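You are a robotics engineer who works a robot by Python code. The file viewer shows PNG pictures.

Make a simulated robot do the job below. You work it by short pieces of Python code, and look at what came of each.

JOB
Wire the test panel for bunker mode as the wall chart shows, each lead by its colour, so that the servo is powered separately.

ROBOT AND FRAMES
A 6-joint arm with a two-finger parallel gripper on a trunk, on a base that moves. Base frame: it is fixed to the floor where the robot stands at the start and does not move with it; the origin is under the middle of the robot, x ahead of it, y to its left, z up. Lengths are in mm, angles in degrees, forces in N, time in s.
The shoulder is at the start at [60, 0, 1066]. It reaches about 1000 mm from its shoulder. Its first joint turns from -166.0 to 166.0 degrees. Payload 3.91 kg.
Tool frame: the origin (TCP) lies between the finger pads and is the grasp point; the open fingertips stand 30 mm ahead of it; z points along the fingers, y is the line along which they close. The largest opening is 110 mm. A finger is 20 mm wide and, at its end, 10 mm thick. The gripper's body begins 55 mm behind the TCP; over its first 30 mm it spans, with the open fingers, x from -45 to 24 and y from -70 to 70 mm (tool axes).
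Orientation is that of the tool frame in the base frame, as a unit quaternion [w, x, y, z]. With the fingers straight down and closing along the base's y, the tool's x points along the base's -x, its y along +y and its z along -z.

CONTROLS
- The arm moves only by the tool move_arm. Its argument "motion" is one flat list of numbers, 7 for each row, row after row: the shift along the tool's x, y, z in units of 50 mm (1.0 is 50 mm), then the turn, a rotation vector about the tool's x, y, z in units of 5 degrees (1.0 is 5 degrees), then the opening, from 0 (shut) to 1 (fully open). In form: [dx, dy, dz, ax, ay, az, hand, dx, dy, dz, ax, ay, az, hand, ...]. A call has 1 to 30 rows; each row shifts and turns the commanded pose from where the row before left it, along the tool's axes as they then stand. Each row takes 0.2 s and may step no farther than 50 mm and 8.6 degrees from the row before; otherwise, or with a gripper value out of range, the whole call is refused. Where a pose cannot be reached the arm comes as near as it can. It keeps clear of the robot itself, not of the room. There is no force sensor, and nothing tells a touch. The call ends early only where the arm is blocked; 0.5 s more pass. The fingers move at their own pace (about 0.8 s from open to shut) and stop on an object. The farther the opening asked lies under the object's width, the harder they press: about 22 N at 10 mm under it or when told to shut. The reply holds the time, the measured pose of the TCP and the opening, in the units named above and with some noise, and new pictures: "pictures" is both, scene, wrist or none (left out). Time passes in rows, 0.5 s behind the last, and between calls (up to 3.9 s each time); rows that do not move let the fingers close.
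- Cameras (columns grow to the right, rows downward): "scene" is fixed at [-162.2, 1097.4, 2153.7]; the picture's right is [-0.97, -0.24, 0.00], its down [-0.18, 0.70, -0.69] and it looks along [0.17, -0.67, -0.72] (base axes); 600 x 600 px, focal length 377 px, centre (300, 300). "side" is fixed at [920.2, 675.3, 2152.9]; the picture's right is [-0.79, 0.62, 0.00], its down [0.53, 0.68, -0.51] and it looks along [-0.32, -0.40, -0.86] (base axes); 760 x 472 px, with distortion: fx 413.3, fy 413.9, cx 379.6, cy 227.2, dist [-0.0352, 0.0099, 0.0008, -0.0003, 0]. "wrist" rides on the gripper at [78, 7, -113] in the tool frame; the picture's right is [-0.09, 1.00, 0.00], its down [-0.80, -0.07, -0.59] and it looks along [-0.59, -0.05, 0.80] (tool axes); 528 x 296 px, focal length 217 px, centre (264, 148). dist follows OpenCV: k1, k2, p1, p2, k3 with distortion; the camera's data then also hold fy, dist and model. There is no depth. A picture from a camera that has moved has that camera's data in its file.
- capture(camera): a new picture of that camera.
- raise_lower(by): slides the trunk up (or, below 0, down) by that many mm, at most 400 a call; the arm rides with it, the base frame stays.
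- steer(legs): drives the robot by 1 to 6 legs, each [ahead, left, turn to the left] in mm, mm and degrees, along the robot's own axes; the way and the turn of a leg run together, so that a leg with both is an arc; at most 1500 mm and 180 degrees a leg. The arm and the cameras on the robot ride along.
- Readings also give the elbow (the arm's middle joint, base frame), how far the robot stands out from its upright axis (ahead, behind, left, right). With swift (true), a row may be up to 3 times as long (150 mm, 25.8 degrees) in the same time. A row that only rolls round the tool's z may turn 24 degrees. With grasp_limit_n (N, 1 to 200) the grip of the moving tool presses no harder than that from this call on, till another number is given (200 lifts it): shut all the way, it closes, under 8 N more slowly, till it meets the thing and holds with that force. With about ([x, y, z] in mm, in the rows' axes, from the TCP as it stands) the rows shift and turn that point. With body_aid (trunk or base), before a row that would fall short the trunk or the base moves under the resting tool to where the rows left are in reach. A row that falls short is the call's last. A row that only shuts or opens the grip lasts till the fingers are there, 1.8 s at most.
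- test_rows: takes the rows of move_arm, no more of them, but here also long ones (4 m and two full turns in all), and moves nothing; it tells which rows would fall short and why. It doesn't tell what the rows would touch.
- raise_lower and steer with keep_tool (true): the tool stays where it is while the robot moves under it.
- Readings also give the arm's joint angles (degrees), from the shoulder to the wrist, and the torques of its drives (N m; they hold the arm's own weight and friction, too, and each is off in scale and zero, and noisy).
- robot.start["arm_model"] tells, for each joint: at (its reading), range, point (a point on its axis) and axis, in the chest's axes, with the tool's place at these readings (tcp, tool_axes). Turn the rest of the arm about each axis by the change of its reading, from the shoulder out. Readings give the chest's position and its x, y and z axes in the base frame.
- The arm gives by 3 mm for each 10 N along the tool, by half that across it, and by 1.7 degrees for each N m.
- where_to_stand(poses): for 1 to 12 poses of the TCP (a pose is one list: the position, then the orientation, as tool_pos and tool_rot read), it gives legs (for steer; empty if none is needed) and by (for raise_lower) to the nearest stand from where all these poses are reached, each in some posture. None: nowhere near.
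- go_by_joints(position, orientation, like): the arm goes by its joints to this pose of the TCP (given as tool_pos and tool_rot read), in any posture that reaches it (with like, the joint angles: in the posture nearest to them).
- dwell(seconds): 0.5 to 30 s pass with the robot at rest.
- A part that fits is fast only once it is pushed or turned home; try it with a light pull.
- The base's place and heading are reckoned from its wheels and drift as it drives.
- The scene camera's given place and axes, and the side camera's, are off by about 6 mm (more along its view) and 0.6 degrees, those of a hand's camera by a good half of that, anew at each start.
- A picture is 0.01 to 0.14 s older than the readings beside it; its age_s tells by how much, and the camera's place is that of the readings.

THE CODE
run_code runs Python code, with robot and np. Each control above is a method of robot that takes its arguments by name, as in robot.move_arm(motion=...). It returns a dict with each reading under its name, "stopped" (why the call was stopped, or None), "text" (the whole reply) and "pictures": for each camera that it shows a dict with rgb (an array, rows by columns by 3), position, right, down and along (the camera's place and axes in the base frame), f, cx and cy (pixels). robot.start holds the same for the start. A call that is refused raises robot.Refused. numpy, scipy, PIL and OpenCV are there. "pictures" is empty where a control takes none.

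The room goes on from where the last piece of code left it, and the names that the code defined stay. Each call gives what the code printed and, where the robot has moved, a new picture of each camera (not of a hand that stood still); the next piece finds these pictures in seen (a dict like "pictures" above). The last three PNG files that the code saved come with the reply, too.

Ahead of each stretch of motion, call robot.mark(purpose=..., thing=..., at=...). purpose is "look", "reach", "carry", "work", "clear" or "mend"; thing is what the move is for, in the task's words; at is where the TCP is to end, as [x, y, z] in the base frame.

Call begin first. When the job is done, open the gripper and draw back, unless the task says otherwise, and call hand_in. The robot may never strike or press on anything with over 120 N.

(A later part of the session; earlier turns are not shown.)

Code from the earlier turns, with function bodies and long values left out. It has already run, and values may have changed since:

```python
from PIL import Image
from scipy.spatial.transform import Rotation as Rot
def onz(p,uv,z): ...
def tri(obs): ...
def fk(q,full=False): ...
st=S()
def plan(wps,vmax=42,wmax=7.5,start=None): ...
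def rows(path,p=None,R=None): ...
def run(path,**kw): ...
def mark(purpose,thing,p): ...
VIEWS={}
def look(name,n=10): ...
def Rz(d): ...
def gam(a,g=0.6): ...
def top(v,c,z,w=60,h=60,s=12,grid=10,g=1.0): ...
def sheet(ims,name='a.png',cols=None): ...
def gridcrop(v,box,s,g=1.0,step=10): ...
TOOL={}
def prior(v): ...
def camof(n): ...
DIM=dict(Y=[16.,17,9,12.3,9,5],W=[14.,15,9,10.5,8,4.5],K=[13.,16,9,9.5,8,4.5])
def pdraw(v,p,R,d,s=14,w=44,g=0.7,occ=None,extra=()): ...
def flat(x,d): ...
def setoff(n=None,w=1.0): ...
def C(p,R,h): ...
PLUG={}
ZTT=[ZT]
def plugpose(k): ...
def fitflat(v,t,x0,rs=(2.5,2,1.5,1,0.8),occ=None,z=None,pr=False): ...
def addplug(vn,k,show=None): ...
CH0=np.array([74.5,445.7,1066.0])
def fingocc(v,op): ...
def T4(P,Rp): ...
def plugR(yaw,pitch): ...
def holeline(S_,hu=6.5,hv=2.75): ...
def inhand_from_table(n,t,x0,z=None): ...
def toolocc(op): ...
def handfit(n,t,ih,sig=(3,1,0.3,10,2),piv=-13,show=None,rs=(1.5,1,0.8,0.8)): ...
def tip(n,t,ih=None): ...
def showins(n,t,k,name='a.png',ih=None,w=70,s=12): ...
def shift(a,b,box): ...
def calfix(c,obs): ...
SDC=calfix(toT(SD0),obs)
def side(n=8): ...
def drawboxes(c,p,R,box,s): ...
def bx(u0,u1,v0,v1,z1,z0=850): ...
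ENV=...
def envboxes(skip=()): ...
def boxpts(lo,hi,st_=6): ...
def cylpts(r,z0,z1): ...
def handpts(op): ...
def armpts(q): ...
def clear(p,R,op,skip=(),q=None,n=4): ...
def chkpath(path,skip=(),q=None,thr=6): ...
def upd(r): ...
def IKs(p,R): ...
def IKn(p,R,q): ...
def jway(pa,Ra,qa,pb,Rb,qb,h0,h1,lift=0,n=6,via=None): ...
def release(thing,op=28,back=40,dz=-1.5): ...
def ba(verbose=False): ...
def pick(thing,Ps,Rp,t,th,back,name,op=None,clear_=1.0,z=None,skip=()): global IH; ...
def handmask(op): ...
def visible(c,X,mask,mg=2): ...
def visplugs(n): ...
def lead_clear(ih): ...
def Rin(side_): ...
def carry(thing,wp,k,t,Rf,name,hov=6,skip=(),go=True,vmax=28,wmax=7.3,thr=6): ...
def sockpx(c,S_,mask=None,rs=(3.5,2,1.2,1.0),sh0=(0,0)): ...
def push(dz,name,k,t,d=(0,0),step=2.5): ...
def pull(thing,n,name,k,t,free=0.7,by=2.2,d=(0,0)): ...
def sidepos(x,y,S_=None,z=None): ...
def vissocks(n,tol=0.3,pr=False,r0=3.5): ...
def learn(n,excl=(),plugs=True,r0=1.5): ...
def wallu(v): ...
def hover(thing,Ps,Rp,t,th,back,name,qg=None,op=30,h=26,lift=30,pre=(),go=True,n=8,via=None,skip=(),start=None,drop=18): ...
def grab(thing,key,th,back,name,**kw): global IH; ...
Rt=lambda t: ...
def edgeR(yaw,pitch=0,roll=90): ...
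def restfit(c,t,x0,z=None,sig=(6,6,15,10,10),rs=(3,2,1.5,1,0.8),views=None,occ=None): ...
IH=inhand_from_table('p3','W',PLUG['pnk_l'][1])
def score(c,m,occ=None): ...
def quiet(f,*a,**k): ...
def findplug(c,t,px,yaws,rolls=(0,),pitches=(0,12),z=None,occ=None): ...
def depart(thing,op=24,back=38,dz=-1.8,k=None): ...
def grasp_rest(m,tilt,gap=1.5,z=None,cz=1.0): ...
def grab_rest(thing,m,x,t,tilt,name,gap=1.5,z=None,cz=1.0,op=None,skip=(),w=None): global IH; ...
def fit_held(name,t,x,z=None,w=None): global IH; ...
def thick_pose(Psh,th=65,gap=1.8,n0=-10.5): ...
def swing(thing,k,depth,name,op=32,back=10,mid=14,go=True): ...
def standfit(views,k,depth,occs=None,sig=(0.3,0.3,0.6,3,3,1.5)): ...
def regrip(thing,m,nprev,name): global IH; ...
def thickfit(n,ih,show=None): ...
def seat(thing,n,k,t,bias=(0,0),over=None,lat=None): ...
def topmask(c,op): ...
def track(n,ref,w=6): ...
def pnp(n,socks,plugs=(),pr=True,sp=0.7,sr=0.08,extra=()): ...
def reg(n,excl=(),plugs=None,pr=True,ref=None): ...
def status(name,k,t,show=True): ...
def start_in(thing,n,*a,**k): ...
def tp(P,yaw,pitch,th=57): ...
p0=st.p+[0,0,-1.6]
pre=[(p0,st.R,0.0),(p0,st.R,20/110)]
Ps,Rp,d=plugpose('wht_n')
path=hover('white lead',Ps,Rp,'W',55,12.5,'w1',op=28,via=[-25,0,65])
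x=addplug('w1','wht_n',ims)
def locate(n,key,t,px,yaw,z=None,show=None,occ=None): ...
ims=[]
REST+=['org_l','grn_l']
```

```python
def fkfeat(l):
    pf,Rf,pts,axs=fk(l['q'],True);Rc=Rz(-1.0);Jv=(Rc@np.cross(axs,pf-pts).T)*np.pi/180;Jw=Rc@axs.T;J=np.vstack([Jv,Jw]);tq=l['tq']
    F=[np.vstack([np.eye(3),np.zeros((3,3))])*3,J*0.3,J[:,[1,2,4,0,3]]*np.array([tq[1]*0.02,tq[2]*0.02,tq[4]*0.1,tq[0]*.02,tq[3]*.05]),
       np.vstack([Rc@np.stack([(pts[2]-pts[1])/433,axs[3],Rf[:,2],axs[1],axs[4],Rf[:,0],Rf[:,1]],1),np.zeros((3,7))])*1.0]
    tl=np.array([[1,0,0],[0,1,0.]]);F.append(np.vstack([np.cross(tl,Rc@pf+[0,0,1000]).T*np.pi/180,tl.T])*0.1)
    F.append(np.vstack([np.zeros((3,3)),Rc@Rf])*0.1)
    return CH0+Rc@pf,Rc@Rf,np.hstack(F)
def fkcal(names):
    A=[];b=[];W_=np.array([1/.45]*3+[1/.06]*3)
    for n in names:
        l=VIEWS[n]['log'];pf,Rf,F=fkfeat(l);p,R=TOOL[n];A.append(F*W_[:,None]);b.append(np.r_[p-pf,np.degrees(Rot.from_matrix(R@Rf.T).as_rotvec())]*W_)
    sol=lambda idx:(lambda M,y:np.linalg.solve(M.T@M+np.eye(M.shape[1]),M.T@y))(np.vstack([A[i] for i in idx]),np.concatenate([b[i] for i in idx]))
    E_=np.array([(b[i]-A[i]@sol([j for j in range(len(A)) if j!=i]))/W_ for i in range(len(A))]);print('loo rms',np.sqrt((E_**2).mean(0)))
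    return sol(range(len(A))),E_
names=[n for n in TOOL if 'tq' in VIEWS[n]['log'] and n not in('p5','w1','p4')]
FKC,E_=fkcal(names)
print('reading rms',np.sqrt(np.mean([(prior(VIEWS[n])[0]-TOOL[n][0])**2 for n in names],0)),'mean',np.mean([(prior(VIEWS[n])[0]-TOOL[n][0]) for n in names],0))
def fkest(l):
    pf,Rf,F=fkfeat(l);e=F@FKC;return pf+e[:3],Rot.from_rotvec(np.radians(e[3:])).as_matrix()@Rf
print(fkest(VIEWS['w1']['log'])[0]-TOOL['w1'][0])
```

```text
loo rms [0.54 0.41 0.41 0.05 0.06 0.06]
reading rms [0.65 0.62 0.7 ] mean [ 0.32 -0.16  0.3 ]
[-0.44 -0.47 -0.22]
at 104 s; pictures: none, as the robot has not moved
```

```python
_prior0=prior
def prior(v):
    p,R=_prior0(v)
    if 'tq' not in v['log']:return p,R
    pf,Rf=fkest(v['log']);return 0.38*(p-[0.3,-0.15,0.3])+0.62*pf,Rot.from_matrix([R,Rf]).mean(weights=[.45,.55]).as_matrix()
pnp.__defaults__=((),True,0.45,0.055,())
def grab(thing,key,th,back,name,**kw):
    global IH
    Ps,Rp,d=plugpose(key);t=PLUG[key][0]
    if key in REST:REST.remove(key)
    pg,Rg=pick(thing,Ps,Rp,t,th,back,name,**kw);p,R=reg(name);print('corner',p+R@[-10,0,30]-[0,0,ZTT[0]],p-pg)
    c=camof(name);occ=fingocc(name,d[0]);out=[]
    for s_ in(0,1.5,-1.5):
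        x0=PLUG[key][1].copy();x0[:2]=(p+R@[0,0,0]+ (Ps-p)-R[:,1]*((Ps-p)@R[:,1])+s_*Rp[:,0])[:2];x=fitflat(c,t,x0,occ=occ,rs=(1.5,1,0.8));m=flat([x[0],x[1],ZTT[0]+d[2]/2,x[2]],d);out.append((score(c,m,occ),x,m))
    s_,x,m=max(out,key=lambda o:o[0]);IH=[R.T@(m[0]-p),R.T@m[1]];print(round(s_,2),x,IH[0],Rot.from_matrix(IH[1]).as_euler('yxz',degrees=True),'finger over shoulder',lead_clear(IH))
    ims=[pdraw(c,*m,occ=occ)];handfit(name,t,IH,show=ims);sheet(ims)
reg('w1');ims=[]
for k,px,y in(('wht_n',(265.5,132),180),('org_l',(169,141),90),('grn_l',(304,85),95)):locate('w1',k,PLUG[k][0],px,y)
setoff('w1');grab('white lead','wht_n',55,13.0,'w2')
```

```text
pnp w1 [ 0.68  0.01  0.25 -0.01 -0.    0.02] [] ['grn_r', 'org_l', 'grn_l'] tracked 0 med res 0.13
wht_n 0.78 [474.84 795.72 179.06]
org_l 0.62 [480.41 713.38  90.53]
grn_l 0.64 [433.79 838.97  93.63]
offset [ 1.04  0.58 -1.18] [-0.05 -0.32 -0.01]
grasp clearance [(1.1, 'fing', 'table'), (11.8, 'motor', 'board'), (21.2, 'motor', 'table'), (26.1, 'body', 'sw')]
rows 5 qmin [-39.  67.  54.  32. 103.  33.] qmax [-39.  69.  54.  32. 105.  33.] end [-39.  69.  54.  32. 103.  33.] maxstep 1.0 OK
t 106.0 p [506.19 795.53 885.2 ] err [ 0.55  0.91 -2.06] rot err [-0.13 -0.41  0.3 ] op 12.3 q [-38.7  68.5  54.2  31.5 103.2  32.4] tq [  0.98 -29.85  -6.11  -0.37   0.71   0.27] chest [  75.39  448.73 1065.8 ]  
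true-target [-0.58 -0.22 -0.63]
pnp w2 [ 0.78 -0.33  0.84  0.    0.    0.06] [] ['grn_r', 'org_l', 'grn_l'] tracked 0 med res 0.13
corner [488.05 794.84   1.21] [ 0.2  -0.55  0.21]
0.68 [474.78 794.87 177.2 ] [-0.27 -0.13 39.39] [-125.04    1.78 -178.81] finger over shoulder 1.7847117658286025
fit [ 0.22  0.06 -0.03  2.8  -0.14] +- [0.16 0.08 0.29 0.64 0.42] n [86] rms 0.66
at 106 s; pictures: scene, wrist, side, a.png
```

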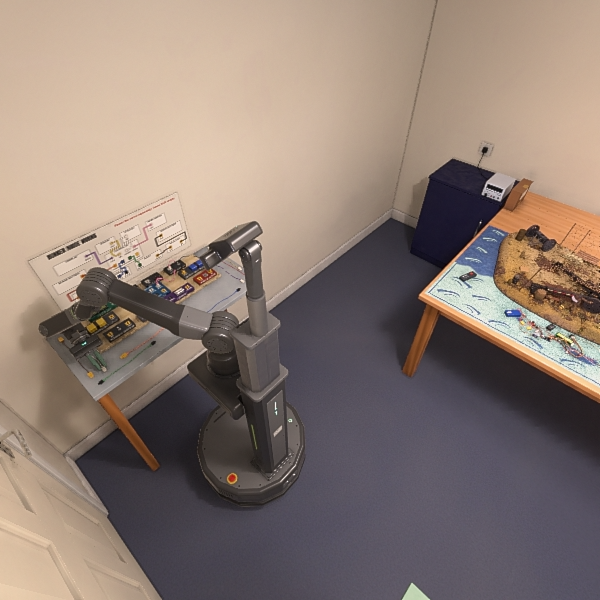

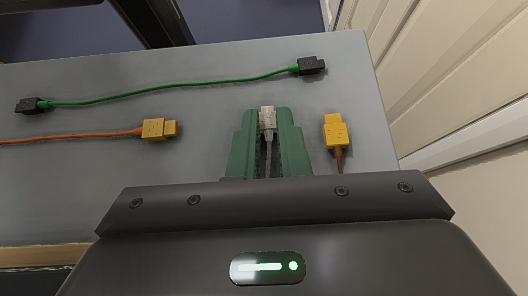

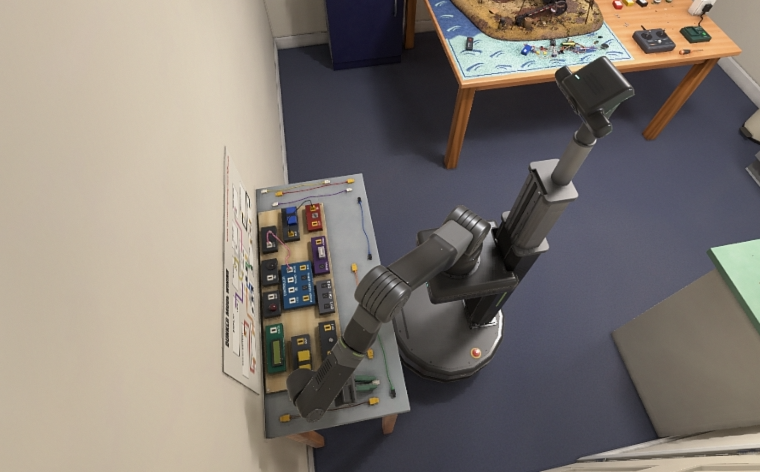

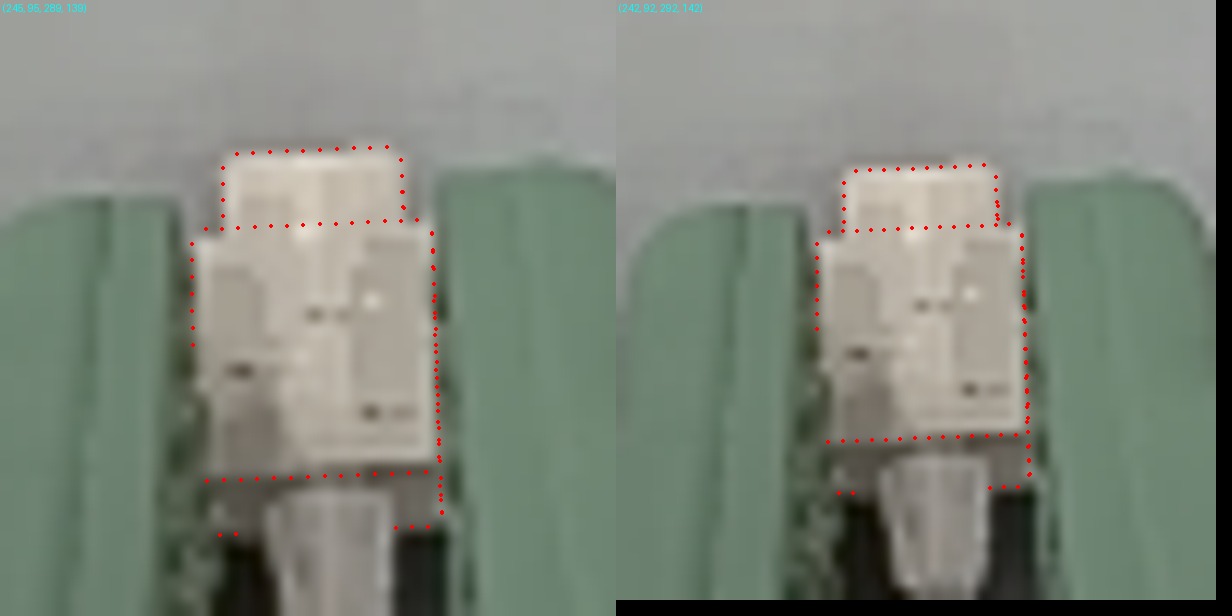

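```python
def square(ih,t):
    tp_=ih[0]+ih[1][:,0]*DIM[t][4]*0.5;a=ih[1][:,0]*[1,0,1];a/=np.linalg.norm(a);w=np.array([0,np.sign(ih[1][1,1]),0]);R=np.stack([a,w,np.cross(a,w)],1)
    return [tp_-a*DIM[t][4]*0.5,R]
IH=square(IH,'W');print(IH[0])
locate('w2','brn_n','Y',(335,132),180);REST.append('brn_n')
def fly(thing,wp,name,vmax=30,go=True,wmax=7.3):
    path=plan([C(*T4(P,R_),0) for P,R_ in wp],vmax=vmax,wmax=wmax);chkpath(path);tr=robot.test_rows(motion=rows(path[:30]))['text'];print(tr)
    if go and tr.startswith('every'):mark('carry',thing,path[-1][0]);run(path);look(name,8)
    return path
wp=[((482,795,895),plugR(178,3)),((520,795,1000),plugR(174,20)),((540,785,1100),plugR(160,35)),((525,700,1122),plugR(125,45)),((525,570,1112),plugR(82,48)),((535,470,1098),plugR(48,50))]
path=fly('white lead',wp,'w3')
```

```text
[-0.28 -0.02 39.38]
brn_n 0.58 [489.55 843.61 179.4 ]
rows 27 qmin [-40.  13.  55.   3.  70.  33.] qmax [-12.  66.  93.  31. 103. 142.] end [-12.  14.  93.   3.  70. 142.] maxstep 6.0 OK
every row is in reach
t 111.9 p [ 531.73  467.11 1139.2 ] err [-0.14  0.04  0.76] rot err [-0.34 -0.43  0.18] op 12.3 q [-12.2  13.2  93.2   2.9  69.6 142. ] tq [  0.86 -12.35  -9.52  -1.11  -0.1    0.26] chest [  72.75  446.66 1065.7 ]
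at 112 s; pictures: scene, wrist, side
```

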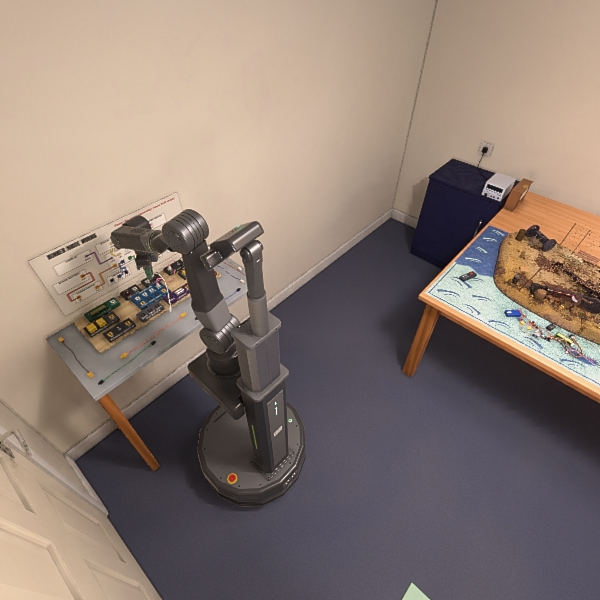

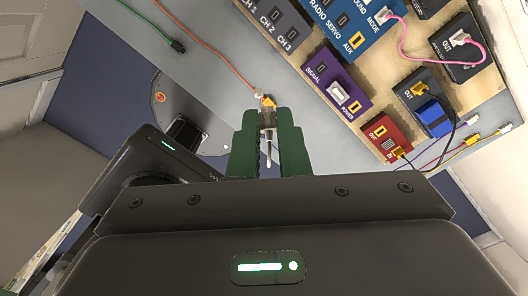

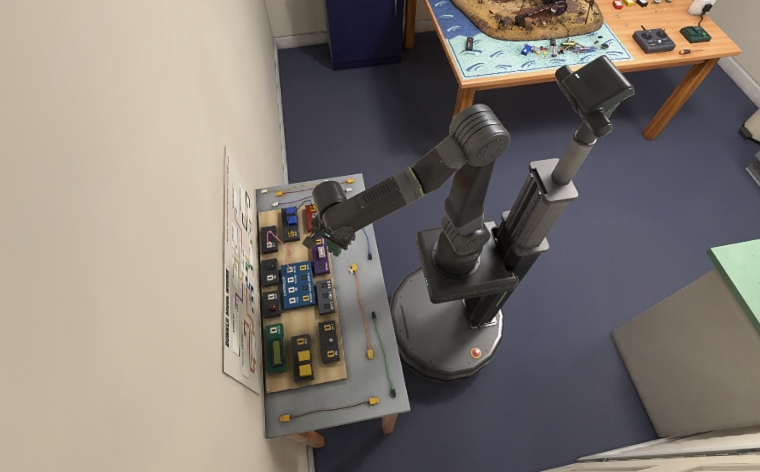

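```python
import inspect
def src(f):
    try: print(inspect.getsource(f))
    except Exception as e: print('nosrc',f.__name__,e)
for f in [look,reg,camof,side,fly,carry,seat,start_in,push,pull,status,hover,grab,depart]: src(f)
```

```text
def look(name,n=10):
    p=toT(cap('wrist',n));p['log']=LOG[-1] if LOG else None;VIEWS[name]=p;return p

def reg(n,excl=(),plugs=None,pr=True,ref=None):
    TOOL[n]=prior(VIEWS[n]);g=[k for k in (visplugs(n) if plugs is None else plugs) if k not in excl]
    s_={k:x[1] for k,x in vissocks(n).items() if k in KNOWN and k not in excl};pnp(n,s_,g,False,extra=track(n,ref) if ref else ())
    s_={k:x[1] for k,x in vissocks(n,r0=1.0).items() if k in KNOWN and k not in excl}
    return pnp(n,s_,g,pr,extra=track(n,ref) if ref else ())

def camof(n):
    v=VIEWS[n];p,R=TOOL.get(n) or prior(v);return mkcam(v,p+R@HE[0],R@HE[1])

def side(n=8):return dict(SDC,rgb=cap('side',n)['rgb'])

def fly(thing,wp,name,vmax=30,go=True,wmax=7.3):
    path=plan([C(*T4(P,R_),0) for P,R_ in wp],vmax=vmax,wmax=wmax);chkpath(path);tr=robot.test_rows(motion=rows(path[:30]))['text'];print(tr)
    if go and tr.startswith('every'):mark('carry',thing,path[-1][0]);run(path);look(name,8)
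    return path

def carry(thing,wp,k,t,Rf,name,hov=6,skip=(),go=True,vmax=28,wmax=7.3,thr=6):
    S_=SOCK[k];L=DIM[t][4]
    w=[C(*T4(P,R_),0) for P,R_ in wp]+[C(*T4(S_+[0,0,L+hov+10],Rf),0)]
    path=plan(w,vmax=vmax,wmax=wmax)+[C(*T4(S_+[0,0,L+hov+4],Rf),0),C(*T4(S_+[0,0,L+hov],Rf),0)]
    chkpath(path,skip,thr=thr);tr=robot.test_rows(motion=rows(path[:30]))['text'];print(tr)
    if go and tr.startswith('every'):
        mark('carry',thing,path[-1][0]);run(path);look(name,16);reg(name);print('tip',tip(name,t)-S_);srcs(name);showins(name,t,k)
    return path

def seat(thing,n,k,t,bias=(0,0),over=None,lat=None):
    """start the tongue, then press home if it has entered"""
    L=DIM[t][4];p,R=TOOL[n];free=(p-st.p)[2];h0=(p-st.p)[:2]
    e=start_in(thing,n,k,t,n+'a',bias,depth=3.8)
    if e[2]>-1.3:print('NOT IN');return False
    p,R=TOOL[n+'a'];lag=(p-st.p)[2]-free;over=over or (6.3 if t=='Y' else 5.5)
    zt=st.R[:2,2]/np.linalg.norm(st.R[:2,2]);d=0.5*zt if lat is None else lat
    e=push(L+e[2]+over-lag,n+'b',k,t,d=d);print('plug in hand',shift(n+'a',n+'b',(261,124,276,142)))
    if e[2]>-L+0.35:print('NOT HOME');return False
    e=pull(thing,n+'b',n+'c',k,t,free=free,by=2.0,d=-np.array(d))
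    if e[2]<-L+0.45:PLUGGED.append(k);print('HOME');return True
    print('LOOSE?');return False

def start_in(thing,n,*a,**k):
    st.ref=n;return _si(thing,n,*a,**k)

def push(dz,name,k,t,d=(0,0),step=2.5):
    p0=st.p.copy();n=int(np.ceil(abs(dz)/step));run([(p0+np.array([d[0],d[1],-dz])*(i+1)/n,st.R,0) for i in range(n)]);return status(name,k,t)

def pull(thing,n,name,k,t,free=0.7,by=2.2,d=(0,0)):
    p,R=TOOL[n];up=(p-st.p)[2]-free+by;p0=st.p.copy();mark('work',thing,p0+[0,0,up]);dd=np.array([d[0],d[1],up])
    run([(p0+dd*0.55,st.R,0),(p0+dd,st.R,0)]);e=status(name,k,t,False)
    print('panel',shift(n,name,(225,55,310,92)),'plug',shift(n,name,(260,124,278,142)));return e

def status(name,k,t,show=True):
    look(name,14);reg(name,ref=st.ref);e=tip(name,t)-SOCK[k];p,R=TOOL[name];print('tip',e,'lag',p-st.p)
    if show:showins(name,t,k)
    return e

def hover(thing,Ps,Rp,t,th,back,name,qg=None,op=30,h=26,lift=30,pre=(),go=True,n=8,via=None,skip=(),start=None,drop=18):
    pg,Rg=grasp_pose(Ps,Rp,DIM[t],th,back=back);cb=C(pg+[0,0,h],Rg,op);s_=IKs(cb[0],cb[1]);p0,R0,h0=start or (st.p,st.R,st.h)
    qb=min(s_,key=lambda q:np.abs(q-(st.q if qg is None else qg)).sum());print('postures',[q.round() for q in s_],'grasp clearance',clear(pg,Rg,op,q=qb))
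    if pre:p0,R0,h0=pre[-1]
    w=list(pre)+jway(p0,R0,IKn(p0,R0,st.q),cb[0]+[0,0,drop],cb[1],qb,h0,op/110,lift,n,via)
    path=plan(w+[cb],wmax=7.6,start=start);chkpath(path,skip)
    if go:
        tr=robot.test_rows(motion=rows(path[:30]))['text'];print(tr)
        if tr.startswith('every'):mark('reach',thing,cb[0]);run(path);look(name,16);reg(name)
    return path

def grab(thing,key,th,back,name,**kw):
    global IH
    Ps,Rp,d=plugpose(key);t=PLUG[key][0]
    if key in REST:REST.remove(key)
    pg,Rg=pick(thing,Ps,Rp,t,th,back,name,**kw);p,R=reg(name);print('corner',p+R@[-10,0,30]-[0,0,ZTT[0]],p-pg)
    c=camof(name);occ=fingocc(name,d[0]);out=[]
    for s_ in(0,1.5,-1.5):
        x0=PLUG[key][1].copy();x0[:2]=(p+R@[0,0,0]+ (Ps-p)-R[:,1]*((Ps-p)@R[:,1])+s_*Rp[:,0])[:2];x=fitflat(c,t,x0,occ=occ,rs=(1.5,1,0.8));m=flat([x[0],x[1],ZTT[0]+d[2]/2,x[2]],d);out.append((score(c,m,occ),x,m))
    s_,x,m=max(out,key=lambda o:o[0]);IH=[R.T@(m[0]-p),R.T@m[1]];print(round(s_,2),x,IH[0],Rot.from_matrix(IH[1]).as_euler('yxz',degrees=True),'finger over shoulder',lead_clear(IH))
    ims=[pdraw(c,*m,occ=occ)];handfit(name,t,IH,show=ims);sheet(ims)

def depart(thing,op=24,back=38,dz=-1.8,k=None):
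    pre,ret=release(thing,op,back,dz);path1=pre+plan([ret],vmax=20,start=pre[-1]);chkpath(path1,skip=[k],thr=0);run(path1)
at 112 s; pictures: none, as the robot has not moved
```

```python
look('w3',16);print(reg('w3'))
S0=side(12)
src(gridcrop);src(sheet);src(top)
a=gridcrop(camof('w3'),(200,40,330,160),7,g=0.7)
b=gridcrop(S0,(310,215,400,300),10,g=0.7)
sheet([a,b])
```

```text
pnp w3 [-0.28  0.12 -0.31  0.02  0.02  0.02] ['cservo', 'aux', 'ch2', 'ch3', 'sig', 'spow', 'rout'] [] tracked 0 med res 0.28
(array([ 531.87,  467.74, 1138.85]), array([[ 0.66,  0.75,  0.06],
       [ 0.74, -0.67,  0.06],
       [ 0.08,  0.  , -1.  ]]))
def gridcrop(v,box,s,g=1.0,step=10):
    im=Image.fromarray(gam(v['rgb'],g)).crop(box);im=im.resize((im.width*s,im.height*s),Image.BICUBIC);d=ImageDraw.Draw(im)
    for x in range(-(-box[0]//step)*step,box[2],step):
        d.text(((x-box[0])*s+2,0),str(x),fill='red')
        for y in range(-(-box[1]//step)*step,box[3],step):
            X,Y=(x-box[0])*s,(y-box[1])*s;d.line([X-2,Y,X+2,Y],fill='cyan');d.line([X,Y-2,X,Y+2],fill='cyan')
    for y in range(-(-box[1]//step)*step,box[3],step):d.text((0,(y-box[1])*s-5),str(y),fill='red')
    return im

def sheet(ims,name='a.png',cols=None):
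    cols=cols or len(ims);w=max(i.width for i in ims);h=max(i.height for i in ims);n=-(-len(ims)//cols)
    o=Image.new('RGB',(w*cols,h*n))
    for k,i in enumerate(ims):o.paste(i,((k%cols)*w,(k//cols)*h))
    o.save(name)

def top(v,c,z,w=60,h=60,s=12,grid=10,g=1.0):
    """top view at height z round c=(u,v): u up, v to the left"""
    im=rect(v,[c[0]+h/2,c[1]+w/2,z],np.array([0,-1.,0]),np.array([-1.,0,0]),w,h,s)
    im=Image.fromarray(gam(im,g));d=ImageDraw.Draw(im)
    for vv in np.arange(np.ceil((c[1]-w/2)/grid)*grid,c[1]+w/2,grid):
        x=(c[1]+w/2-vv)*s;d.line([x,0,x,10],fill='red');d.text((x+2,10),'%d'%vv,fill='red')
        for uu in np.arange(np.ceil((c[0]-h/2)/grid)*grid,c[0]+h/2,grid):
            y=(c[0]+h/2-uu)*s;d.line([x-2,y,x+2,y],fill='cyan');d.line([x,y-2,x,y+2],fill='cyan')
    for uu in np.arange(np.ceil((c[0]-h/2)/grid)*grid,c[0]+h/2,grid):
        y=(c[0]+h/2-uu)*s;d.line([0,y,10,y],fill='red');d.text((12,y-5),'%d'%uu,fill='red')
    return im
at 114 s; pictures: a.png
```

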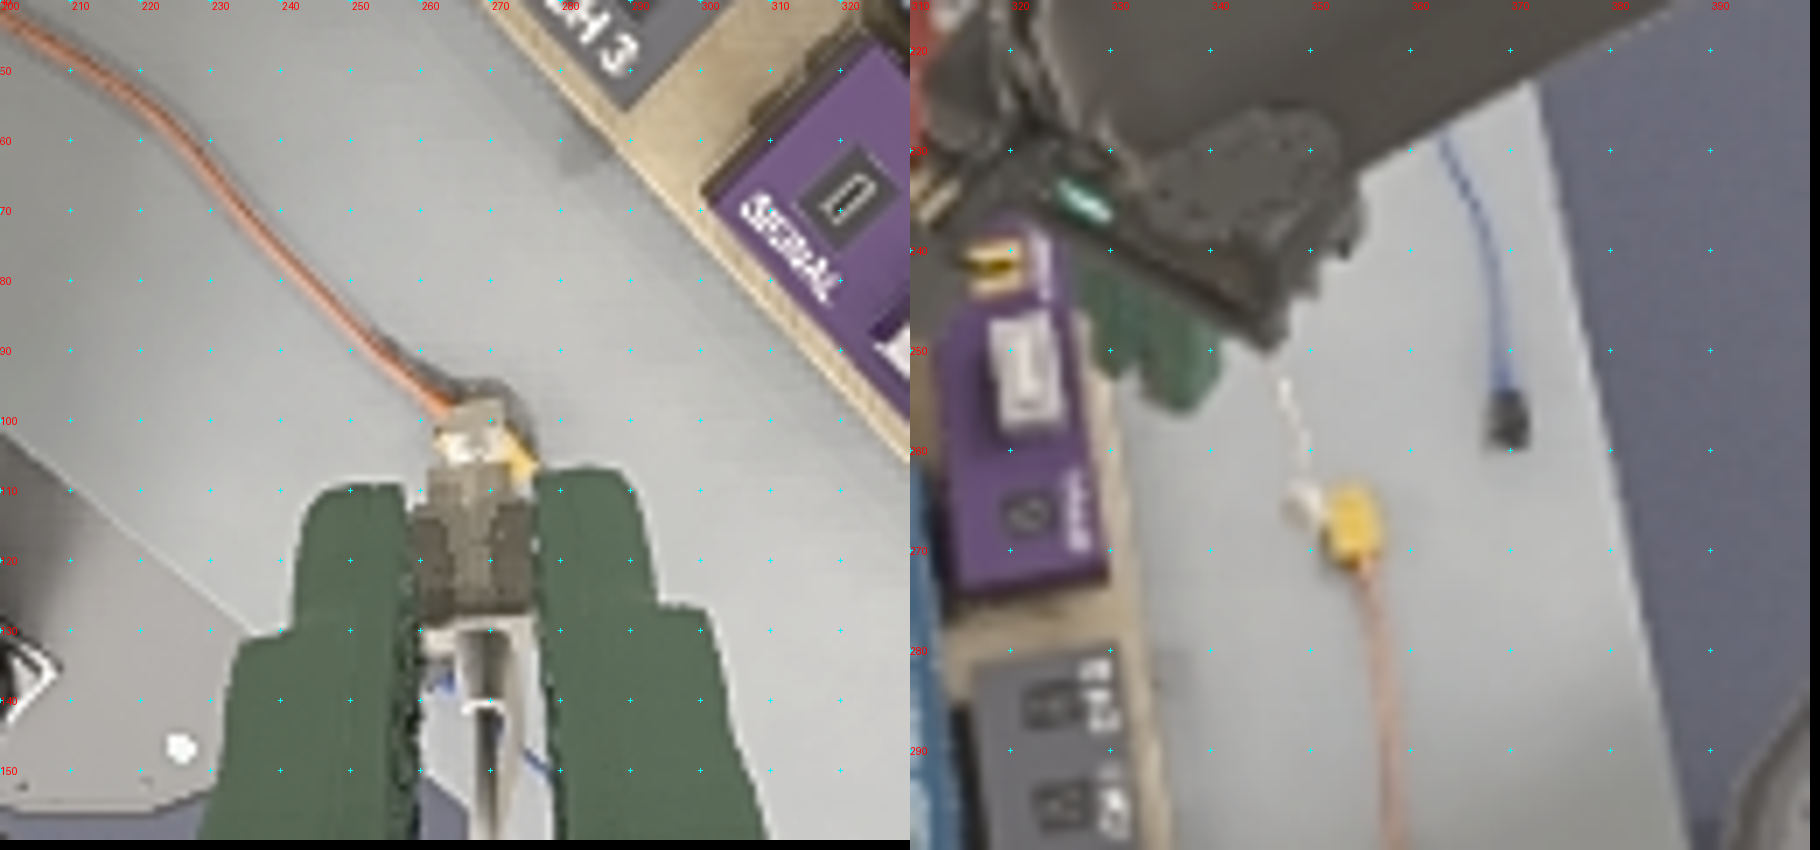

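```python
ims=[]
for i in range(3):
    look('w3%d'%i,3);s_=side(3)
    ims+=[gridcrop(camof('w3%d'%i),(235,75,295,135),8,g=0.7),gridcrop(s_,(330,245,370,285),12,g=0.7)]
c=camof('w3');p,R=TOOL['w3'];ims.append(pdraw(c,p+R@IH[0],R@IH[1],DIM['W'],s=8,w=60))
sheet(ims,cols=4)
Image.fromarray(gam(VIEWS['w3']['rgb'],.8)).resize((1056,592),Image.BICUBIC).save('b.png')
Image.fromarray(S0['rgb']).resize((1520,944),Image.BICUBIC).save('c.png')
```

```text
at 114 s; pictures: a.png, b.png, c.png
```

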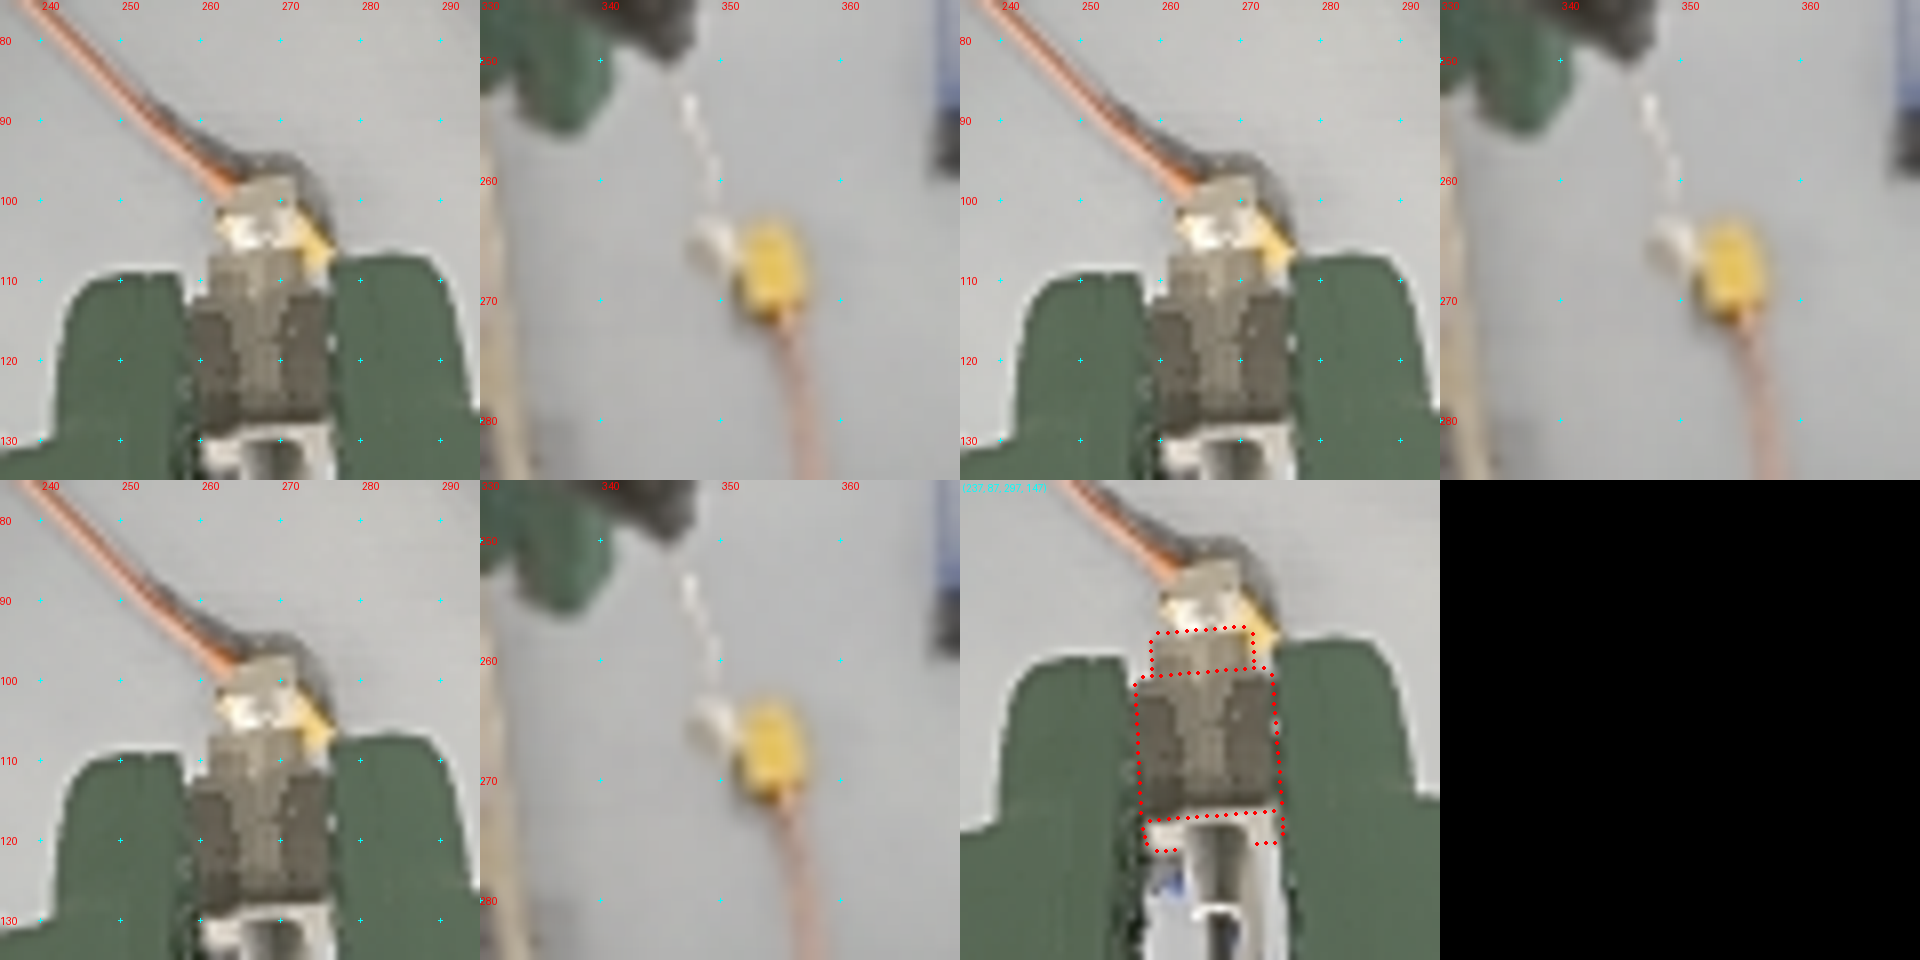

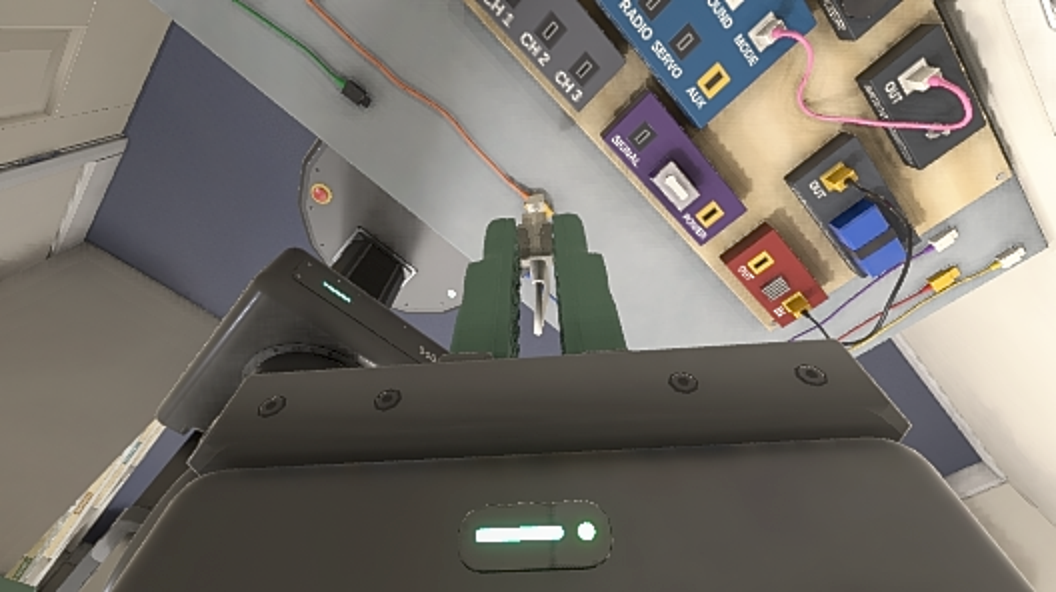

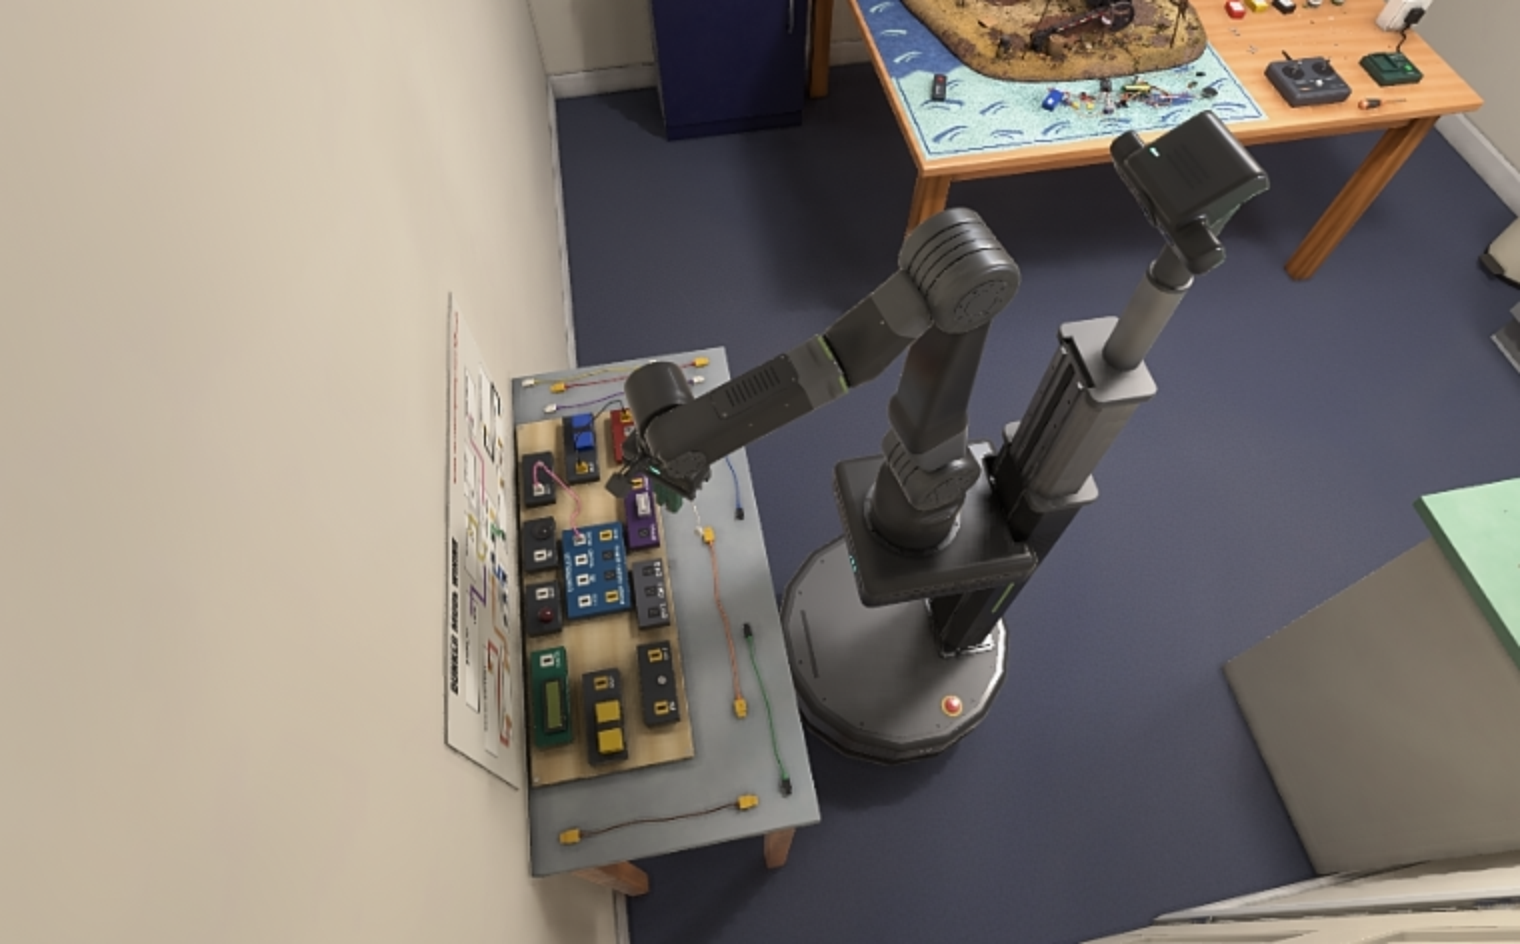

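```python
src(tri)
c=camof('w3')
print(tri([(c,(267,102)),(SDC,(349.6,266))]))
print(tri([(c,(258,94)),(SDC,(351,268))]))
p,R=TOOL['w3'];print(p+R@IH[0], R@IH[1])
print(VIEWS['w3']['log'].keys())
for k in REST:print(k,PLUG[k])
print(ENV)
```

```text
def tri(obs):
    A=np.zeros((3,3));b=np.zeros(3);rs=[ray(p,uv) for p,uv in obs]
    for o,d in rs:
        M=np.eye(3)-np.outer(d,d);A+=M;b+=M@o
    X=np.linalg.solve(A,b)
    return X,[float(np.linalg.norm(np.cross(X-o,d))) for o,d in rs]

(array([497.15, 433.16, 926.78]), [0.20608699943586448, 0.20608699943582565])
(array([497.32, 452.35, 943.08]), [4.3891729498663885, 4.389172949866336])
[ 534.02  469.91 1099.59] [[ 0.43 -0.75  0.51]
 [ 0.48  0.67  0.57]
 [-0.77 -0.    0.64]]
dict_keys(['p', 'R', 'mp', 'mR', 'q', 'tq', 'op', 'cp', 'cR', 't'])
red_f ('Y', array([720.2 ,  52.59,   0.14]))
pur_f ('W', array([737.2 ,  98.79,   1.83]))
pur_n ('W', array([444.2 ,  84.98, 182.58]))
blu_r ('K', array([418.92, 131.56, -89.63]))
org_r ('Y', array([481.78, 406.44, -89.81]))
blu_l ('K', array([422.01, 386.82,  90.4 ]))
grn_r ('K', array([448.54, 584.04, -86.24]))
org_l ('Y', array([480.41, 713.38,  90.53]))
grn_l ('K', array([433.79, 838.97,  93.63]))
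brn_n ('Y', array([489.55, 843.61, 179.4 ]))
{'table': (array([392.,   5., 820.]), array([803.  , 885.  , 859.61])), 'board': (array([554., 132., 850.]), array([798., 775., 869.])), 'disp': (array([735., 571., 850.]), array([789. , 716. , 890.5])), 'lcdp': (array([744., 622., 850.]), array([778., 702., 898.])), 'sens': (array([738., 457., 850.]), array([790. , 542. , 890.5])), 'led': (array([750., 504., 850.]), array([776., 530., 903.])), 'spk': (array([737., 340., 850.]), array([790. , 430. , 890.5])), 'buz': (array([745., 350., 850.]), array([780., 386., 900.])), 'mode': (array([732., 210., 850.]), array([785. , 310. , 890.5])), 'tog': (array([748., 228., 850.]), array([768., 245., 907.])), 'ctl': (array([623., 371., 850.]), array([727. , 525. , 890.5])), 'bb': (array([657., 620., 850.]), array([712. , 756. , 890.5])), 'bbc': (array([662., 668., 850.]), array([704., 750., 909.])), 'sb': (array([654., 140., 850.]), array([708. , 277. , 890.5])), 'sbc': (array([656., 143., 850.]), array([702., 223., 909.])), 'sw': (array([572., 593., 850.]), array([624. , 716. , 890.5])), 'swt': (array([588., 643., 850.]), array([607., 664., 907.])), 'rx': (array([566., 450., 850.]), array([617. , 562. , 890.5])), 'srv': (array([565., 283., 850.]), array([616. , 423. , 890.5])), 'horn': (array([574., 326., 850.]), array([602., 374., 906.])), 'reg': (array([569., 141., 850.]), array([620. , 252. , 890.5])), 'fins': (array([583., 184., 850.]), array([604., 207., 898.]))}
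at 114 s; pictures: none, as the robot has not moved
```

```python
st.dp=np.array([0.5,1.2,0.3]);st.dr=np.radians([-0.2,-0.2,0.2]);st.ref=None
def hb(H,yaw,z,pitch=50,r=52):return ([H[0]+r*np.cos(np.radians(yaw)),H[1]+r*np.sin(np.radians(yaw)),z],plugR(yaw,pitch))
wp=[hb((501,440),70,1080),hb((504,446),89,1058),hb((521,446),89,1041),hb((566,444),89,1022,52),([630,470,990],plugR(89,63)),([680,441,953],plugR(89,82))]
path=carry('white lead',wp,'sound','W',Rin(1),'w4',hov=7,vmax=24,go=False);print(len(path))
```

```text
rows 19 qmin [-18.  13.  79. -37.  62. 103.] qmax [-12.  54.  99.   6.  70. 138.] end [-18.  54.  79. -37.  65. 130.] maxstep 7.0 OK
every row is in reach
19
at 114 s; pictures: scene, wrist, side
```

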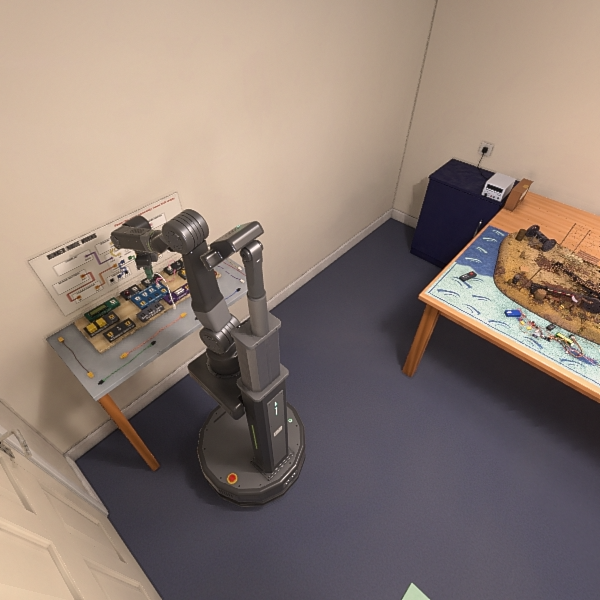

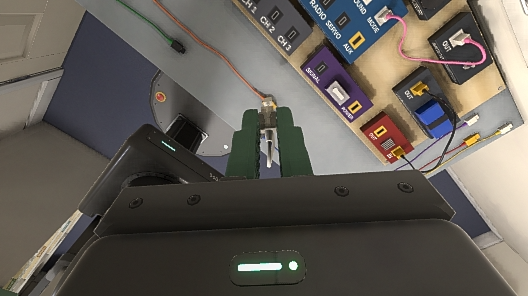

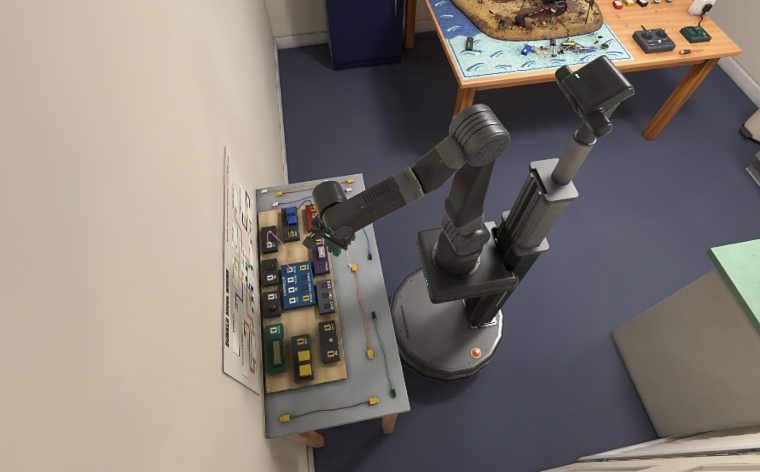

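```python
path=carry('white lead',wp,'sound','W',Rin(1),'w4',hov=7,vmax=24)
S1=side(12);sheet([gridcrop(S1,(270,215,400,320),8,g=0.8)],'b.png')
```

```text
rows 19 qmin [-18.  13.  79. -37.  62. 103.] qmax [-12.  54.  99.   6.  70. 138.] end [-18.  54.  79. -37.  65. 130.] maxstep 7.0 OK
every row is in reach
t 118.0 p [698.4  450.23 934.4 ] err [ 2.14  0.12 -1.43] rot err [-0.04 -0.09  0.28] op 12.3 q [-18.4  54.2  78.8 -36.9  64.5 129.6] tq [  1.47 -26.38  -6.15  -1.11   0.3    0.23] chest [  75.78  447.36 1064.7 ]  
pnp w4 [ 0.1   0.61  0.46 -0.02  0.02  0.01] ['sens', 'spk', 'ir', 'radio', 'cservo', 'aux', 'ch2', 'ch3', 'sig', 'rout'] ['org_r'] tracked 0 med res 0.1
tip [1.08 0.57 5.6 ]
w4 cam [ 1.36 -0.8   0.59  0.06 -0.06  0.05] read [ 0.53 -1.54 -0.4  -0.01  0.   -0.02] 
    fk [-0.83 -1.05  1.95  0.04 -0.12  0.01] cmd [-1.62 -1.66  1.03  0.03  0.09 -0.29]
at 120 s; pictures: scene, wrist, side, a.png, b.png
```

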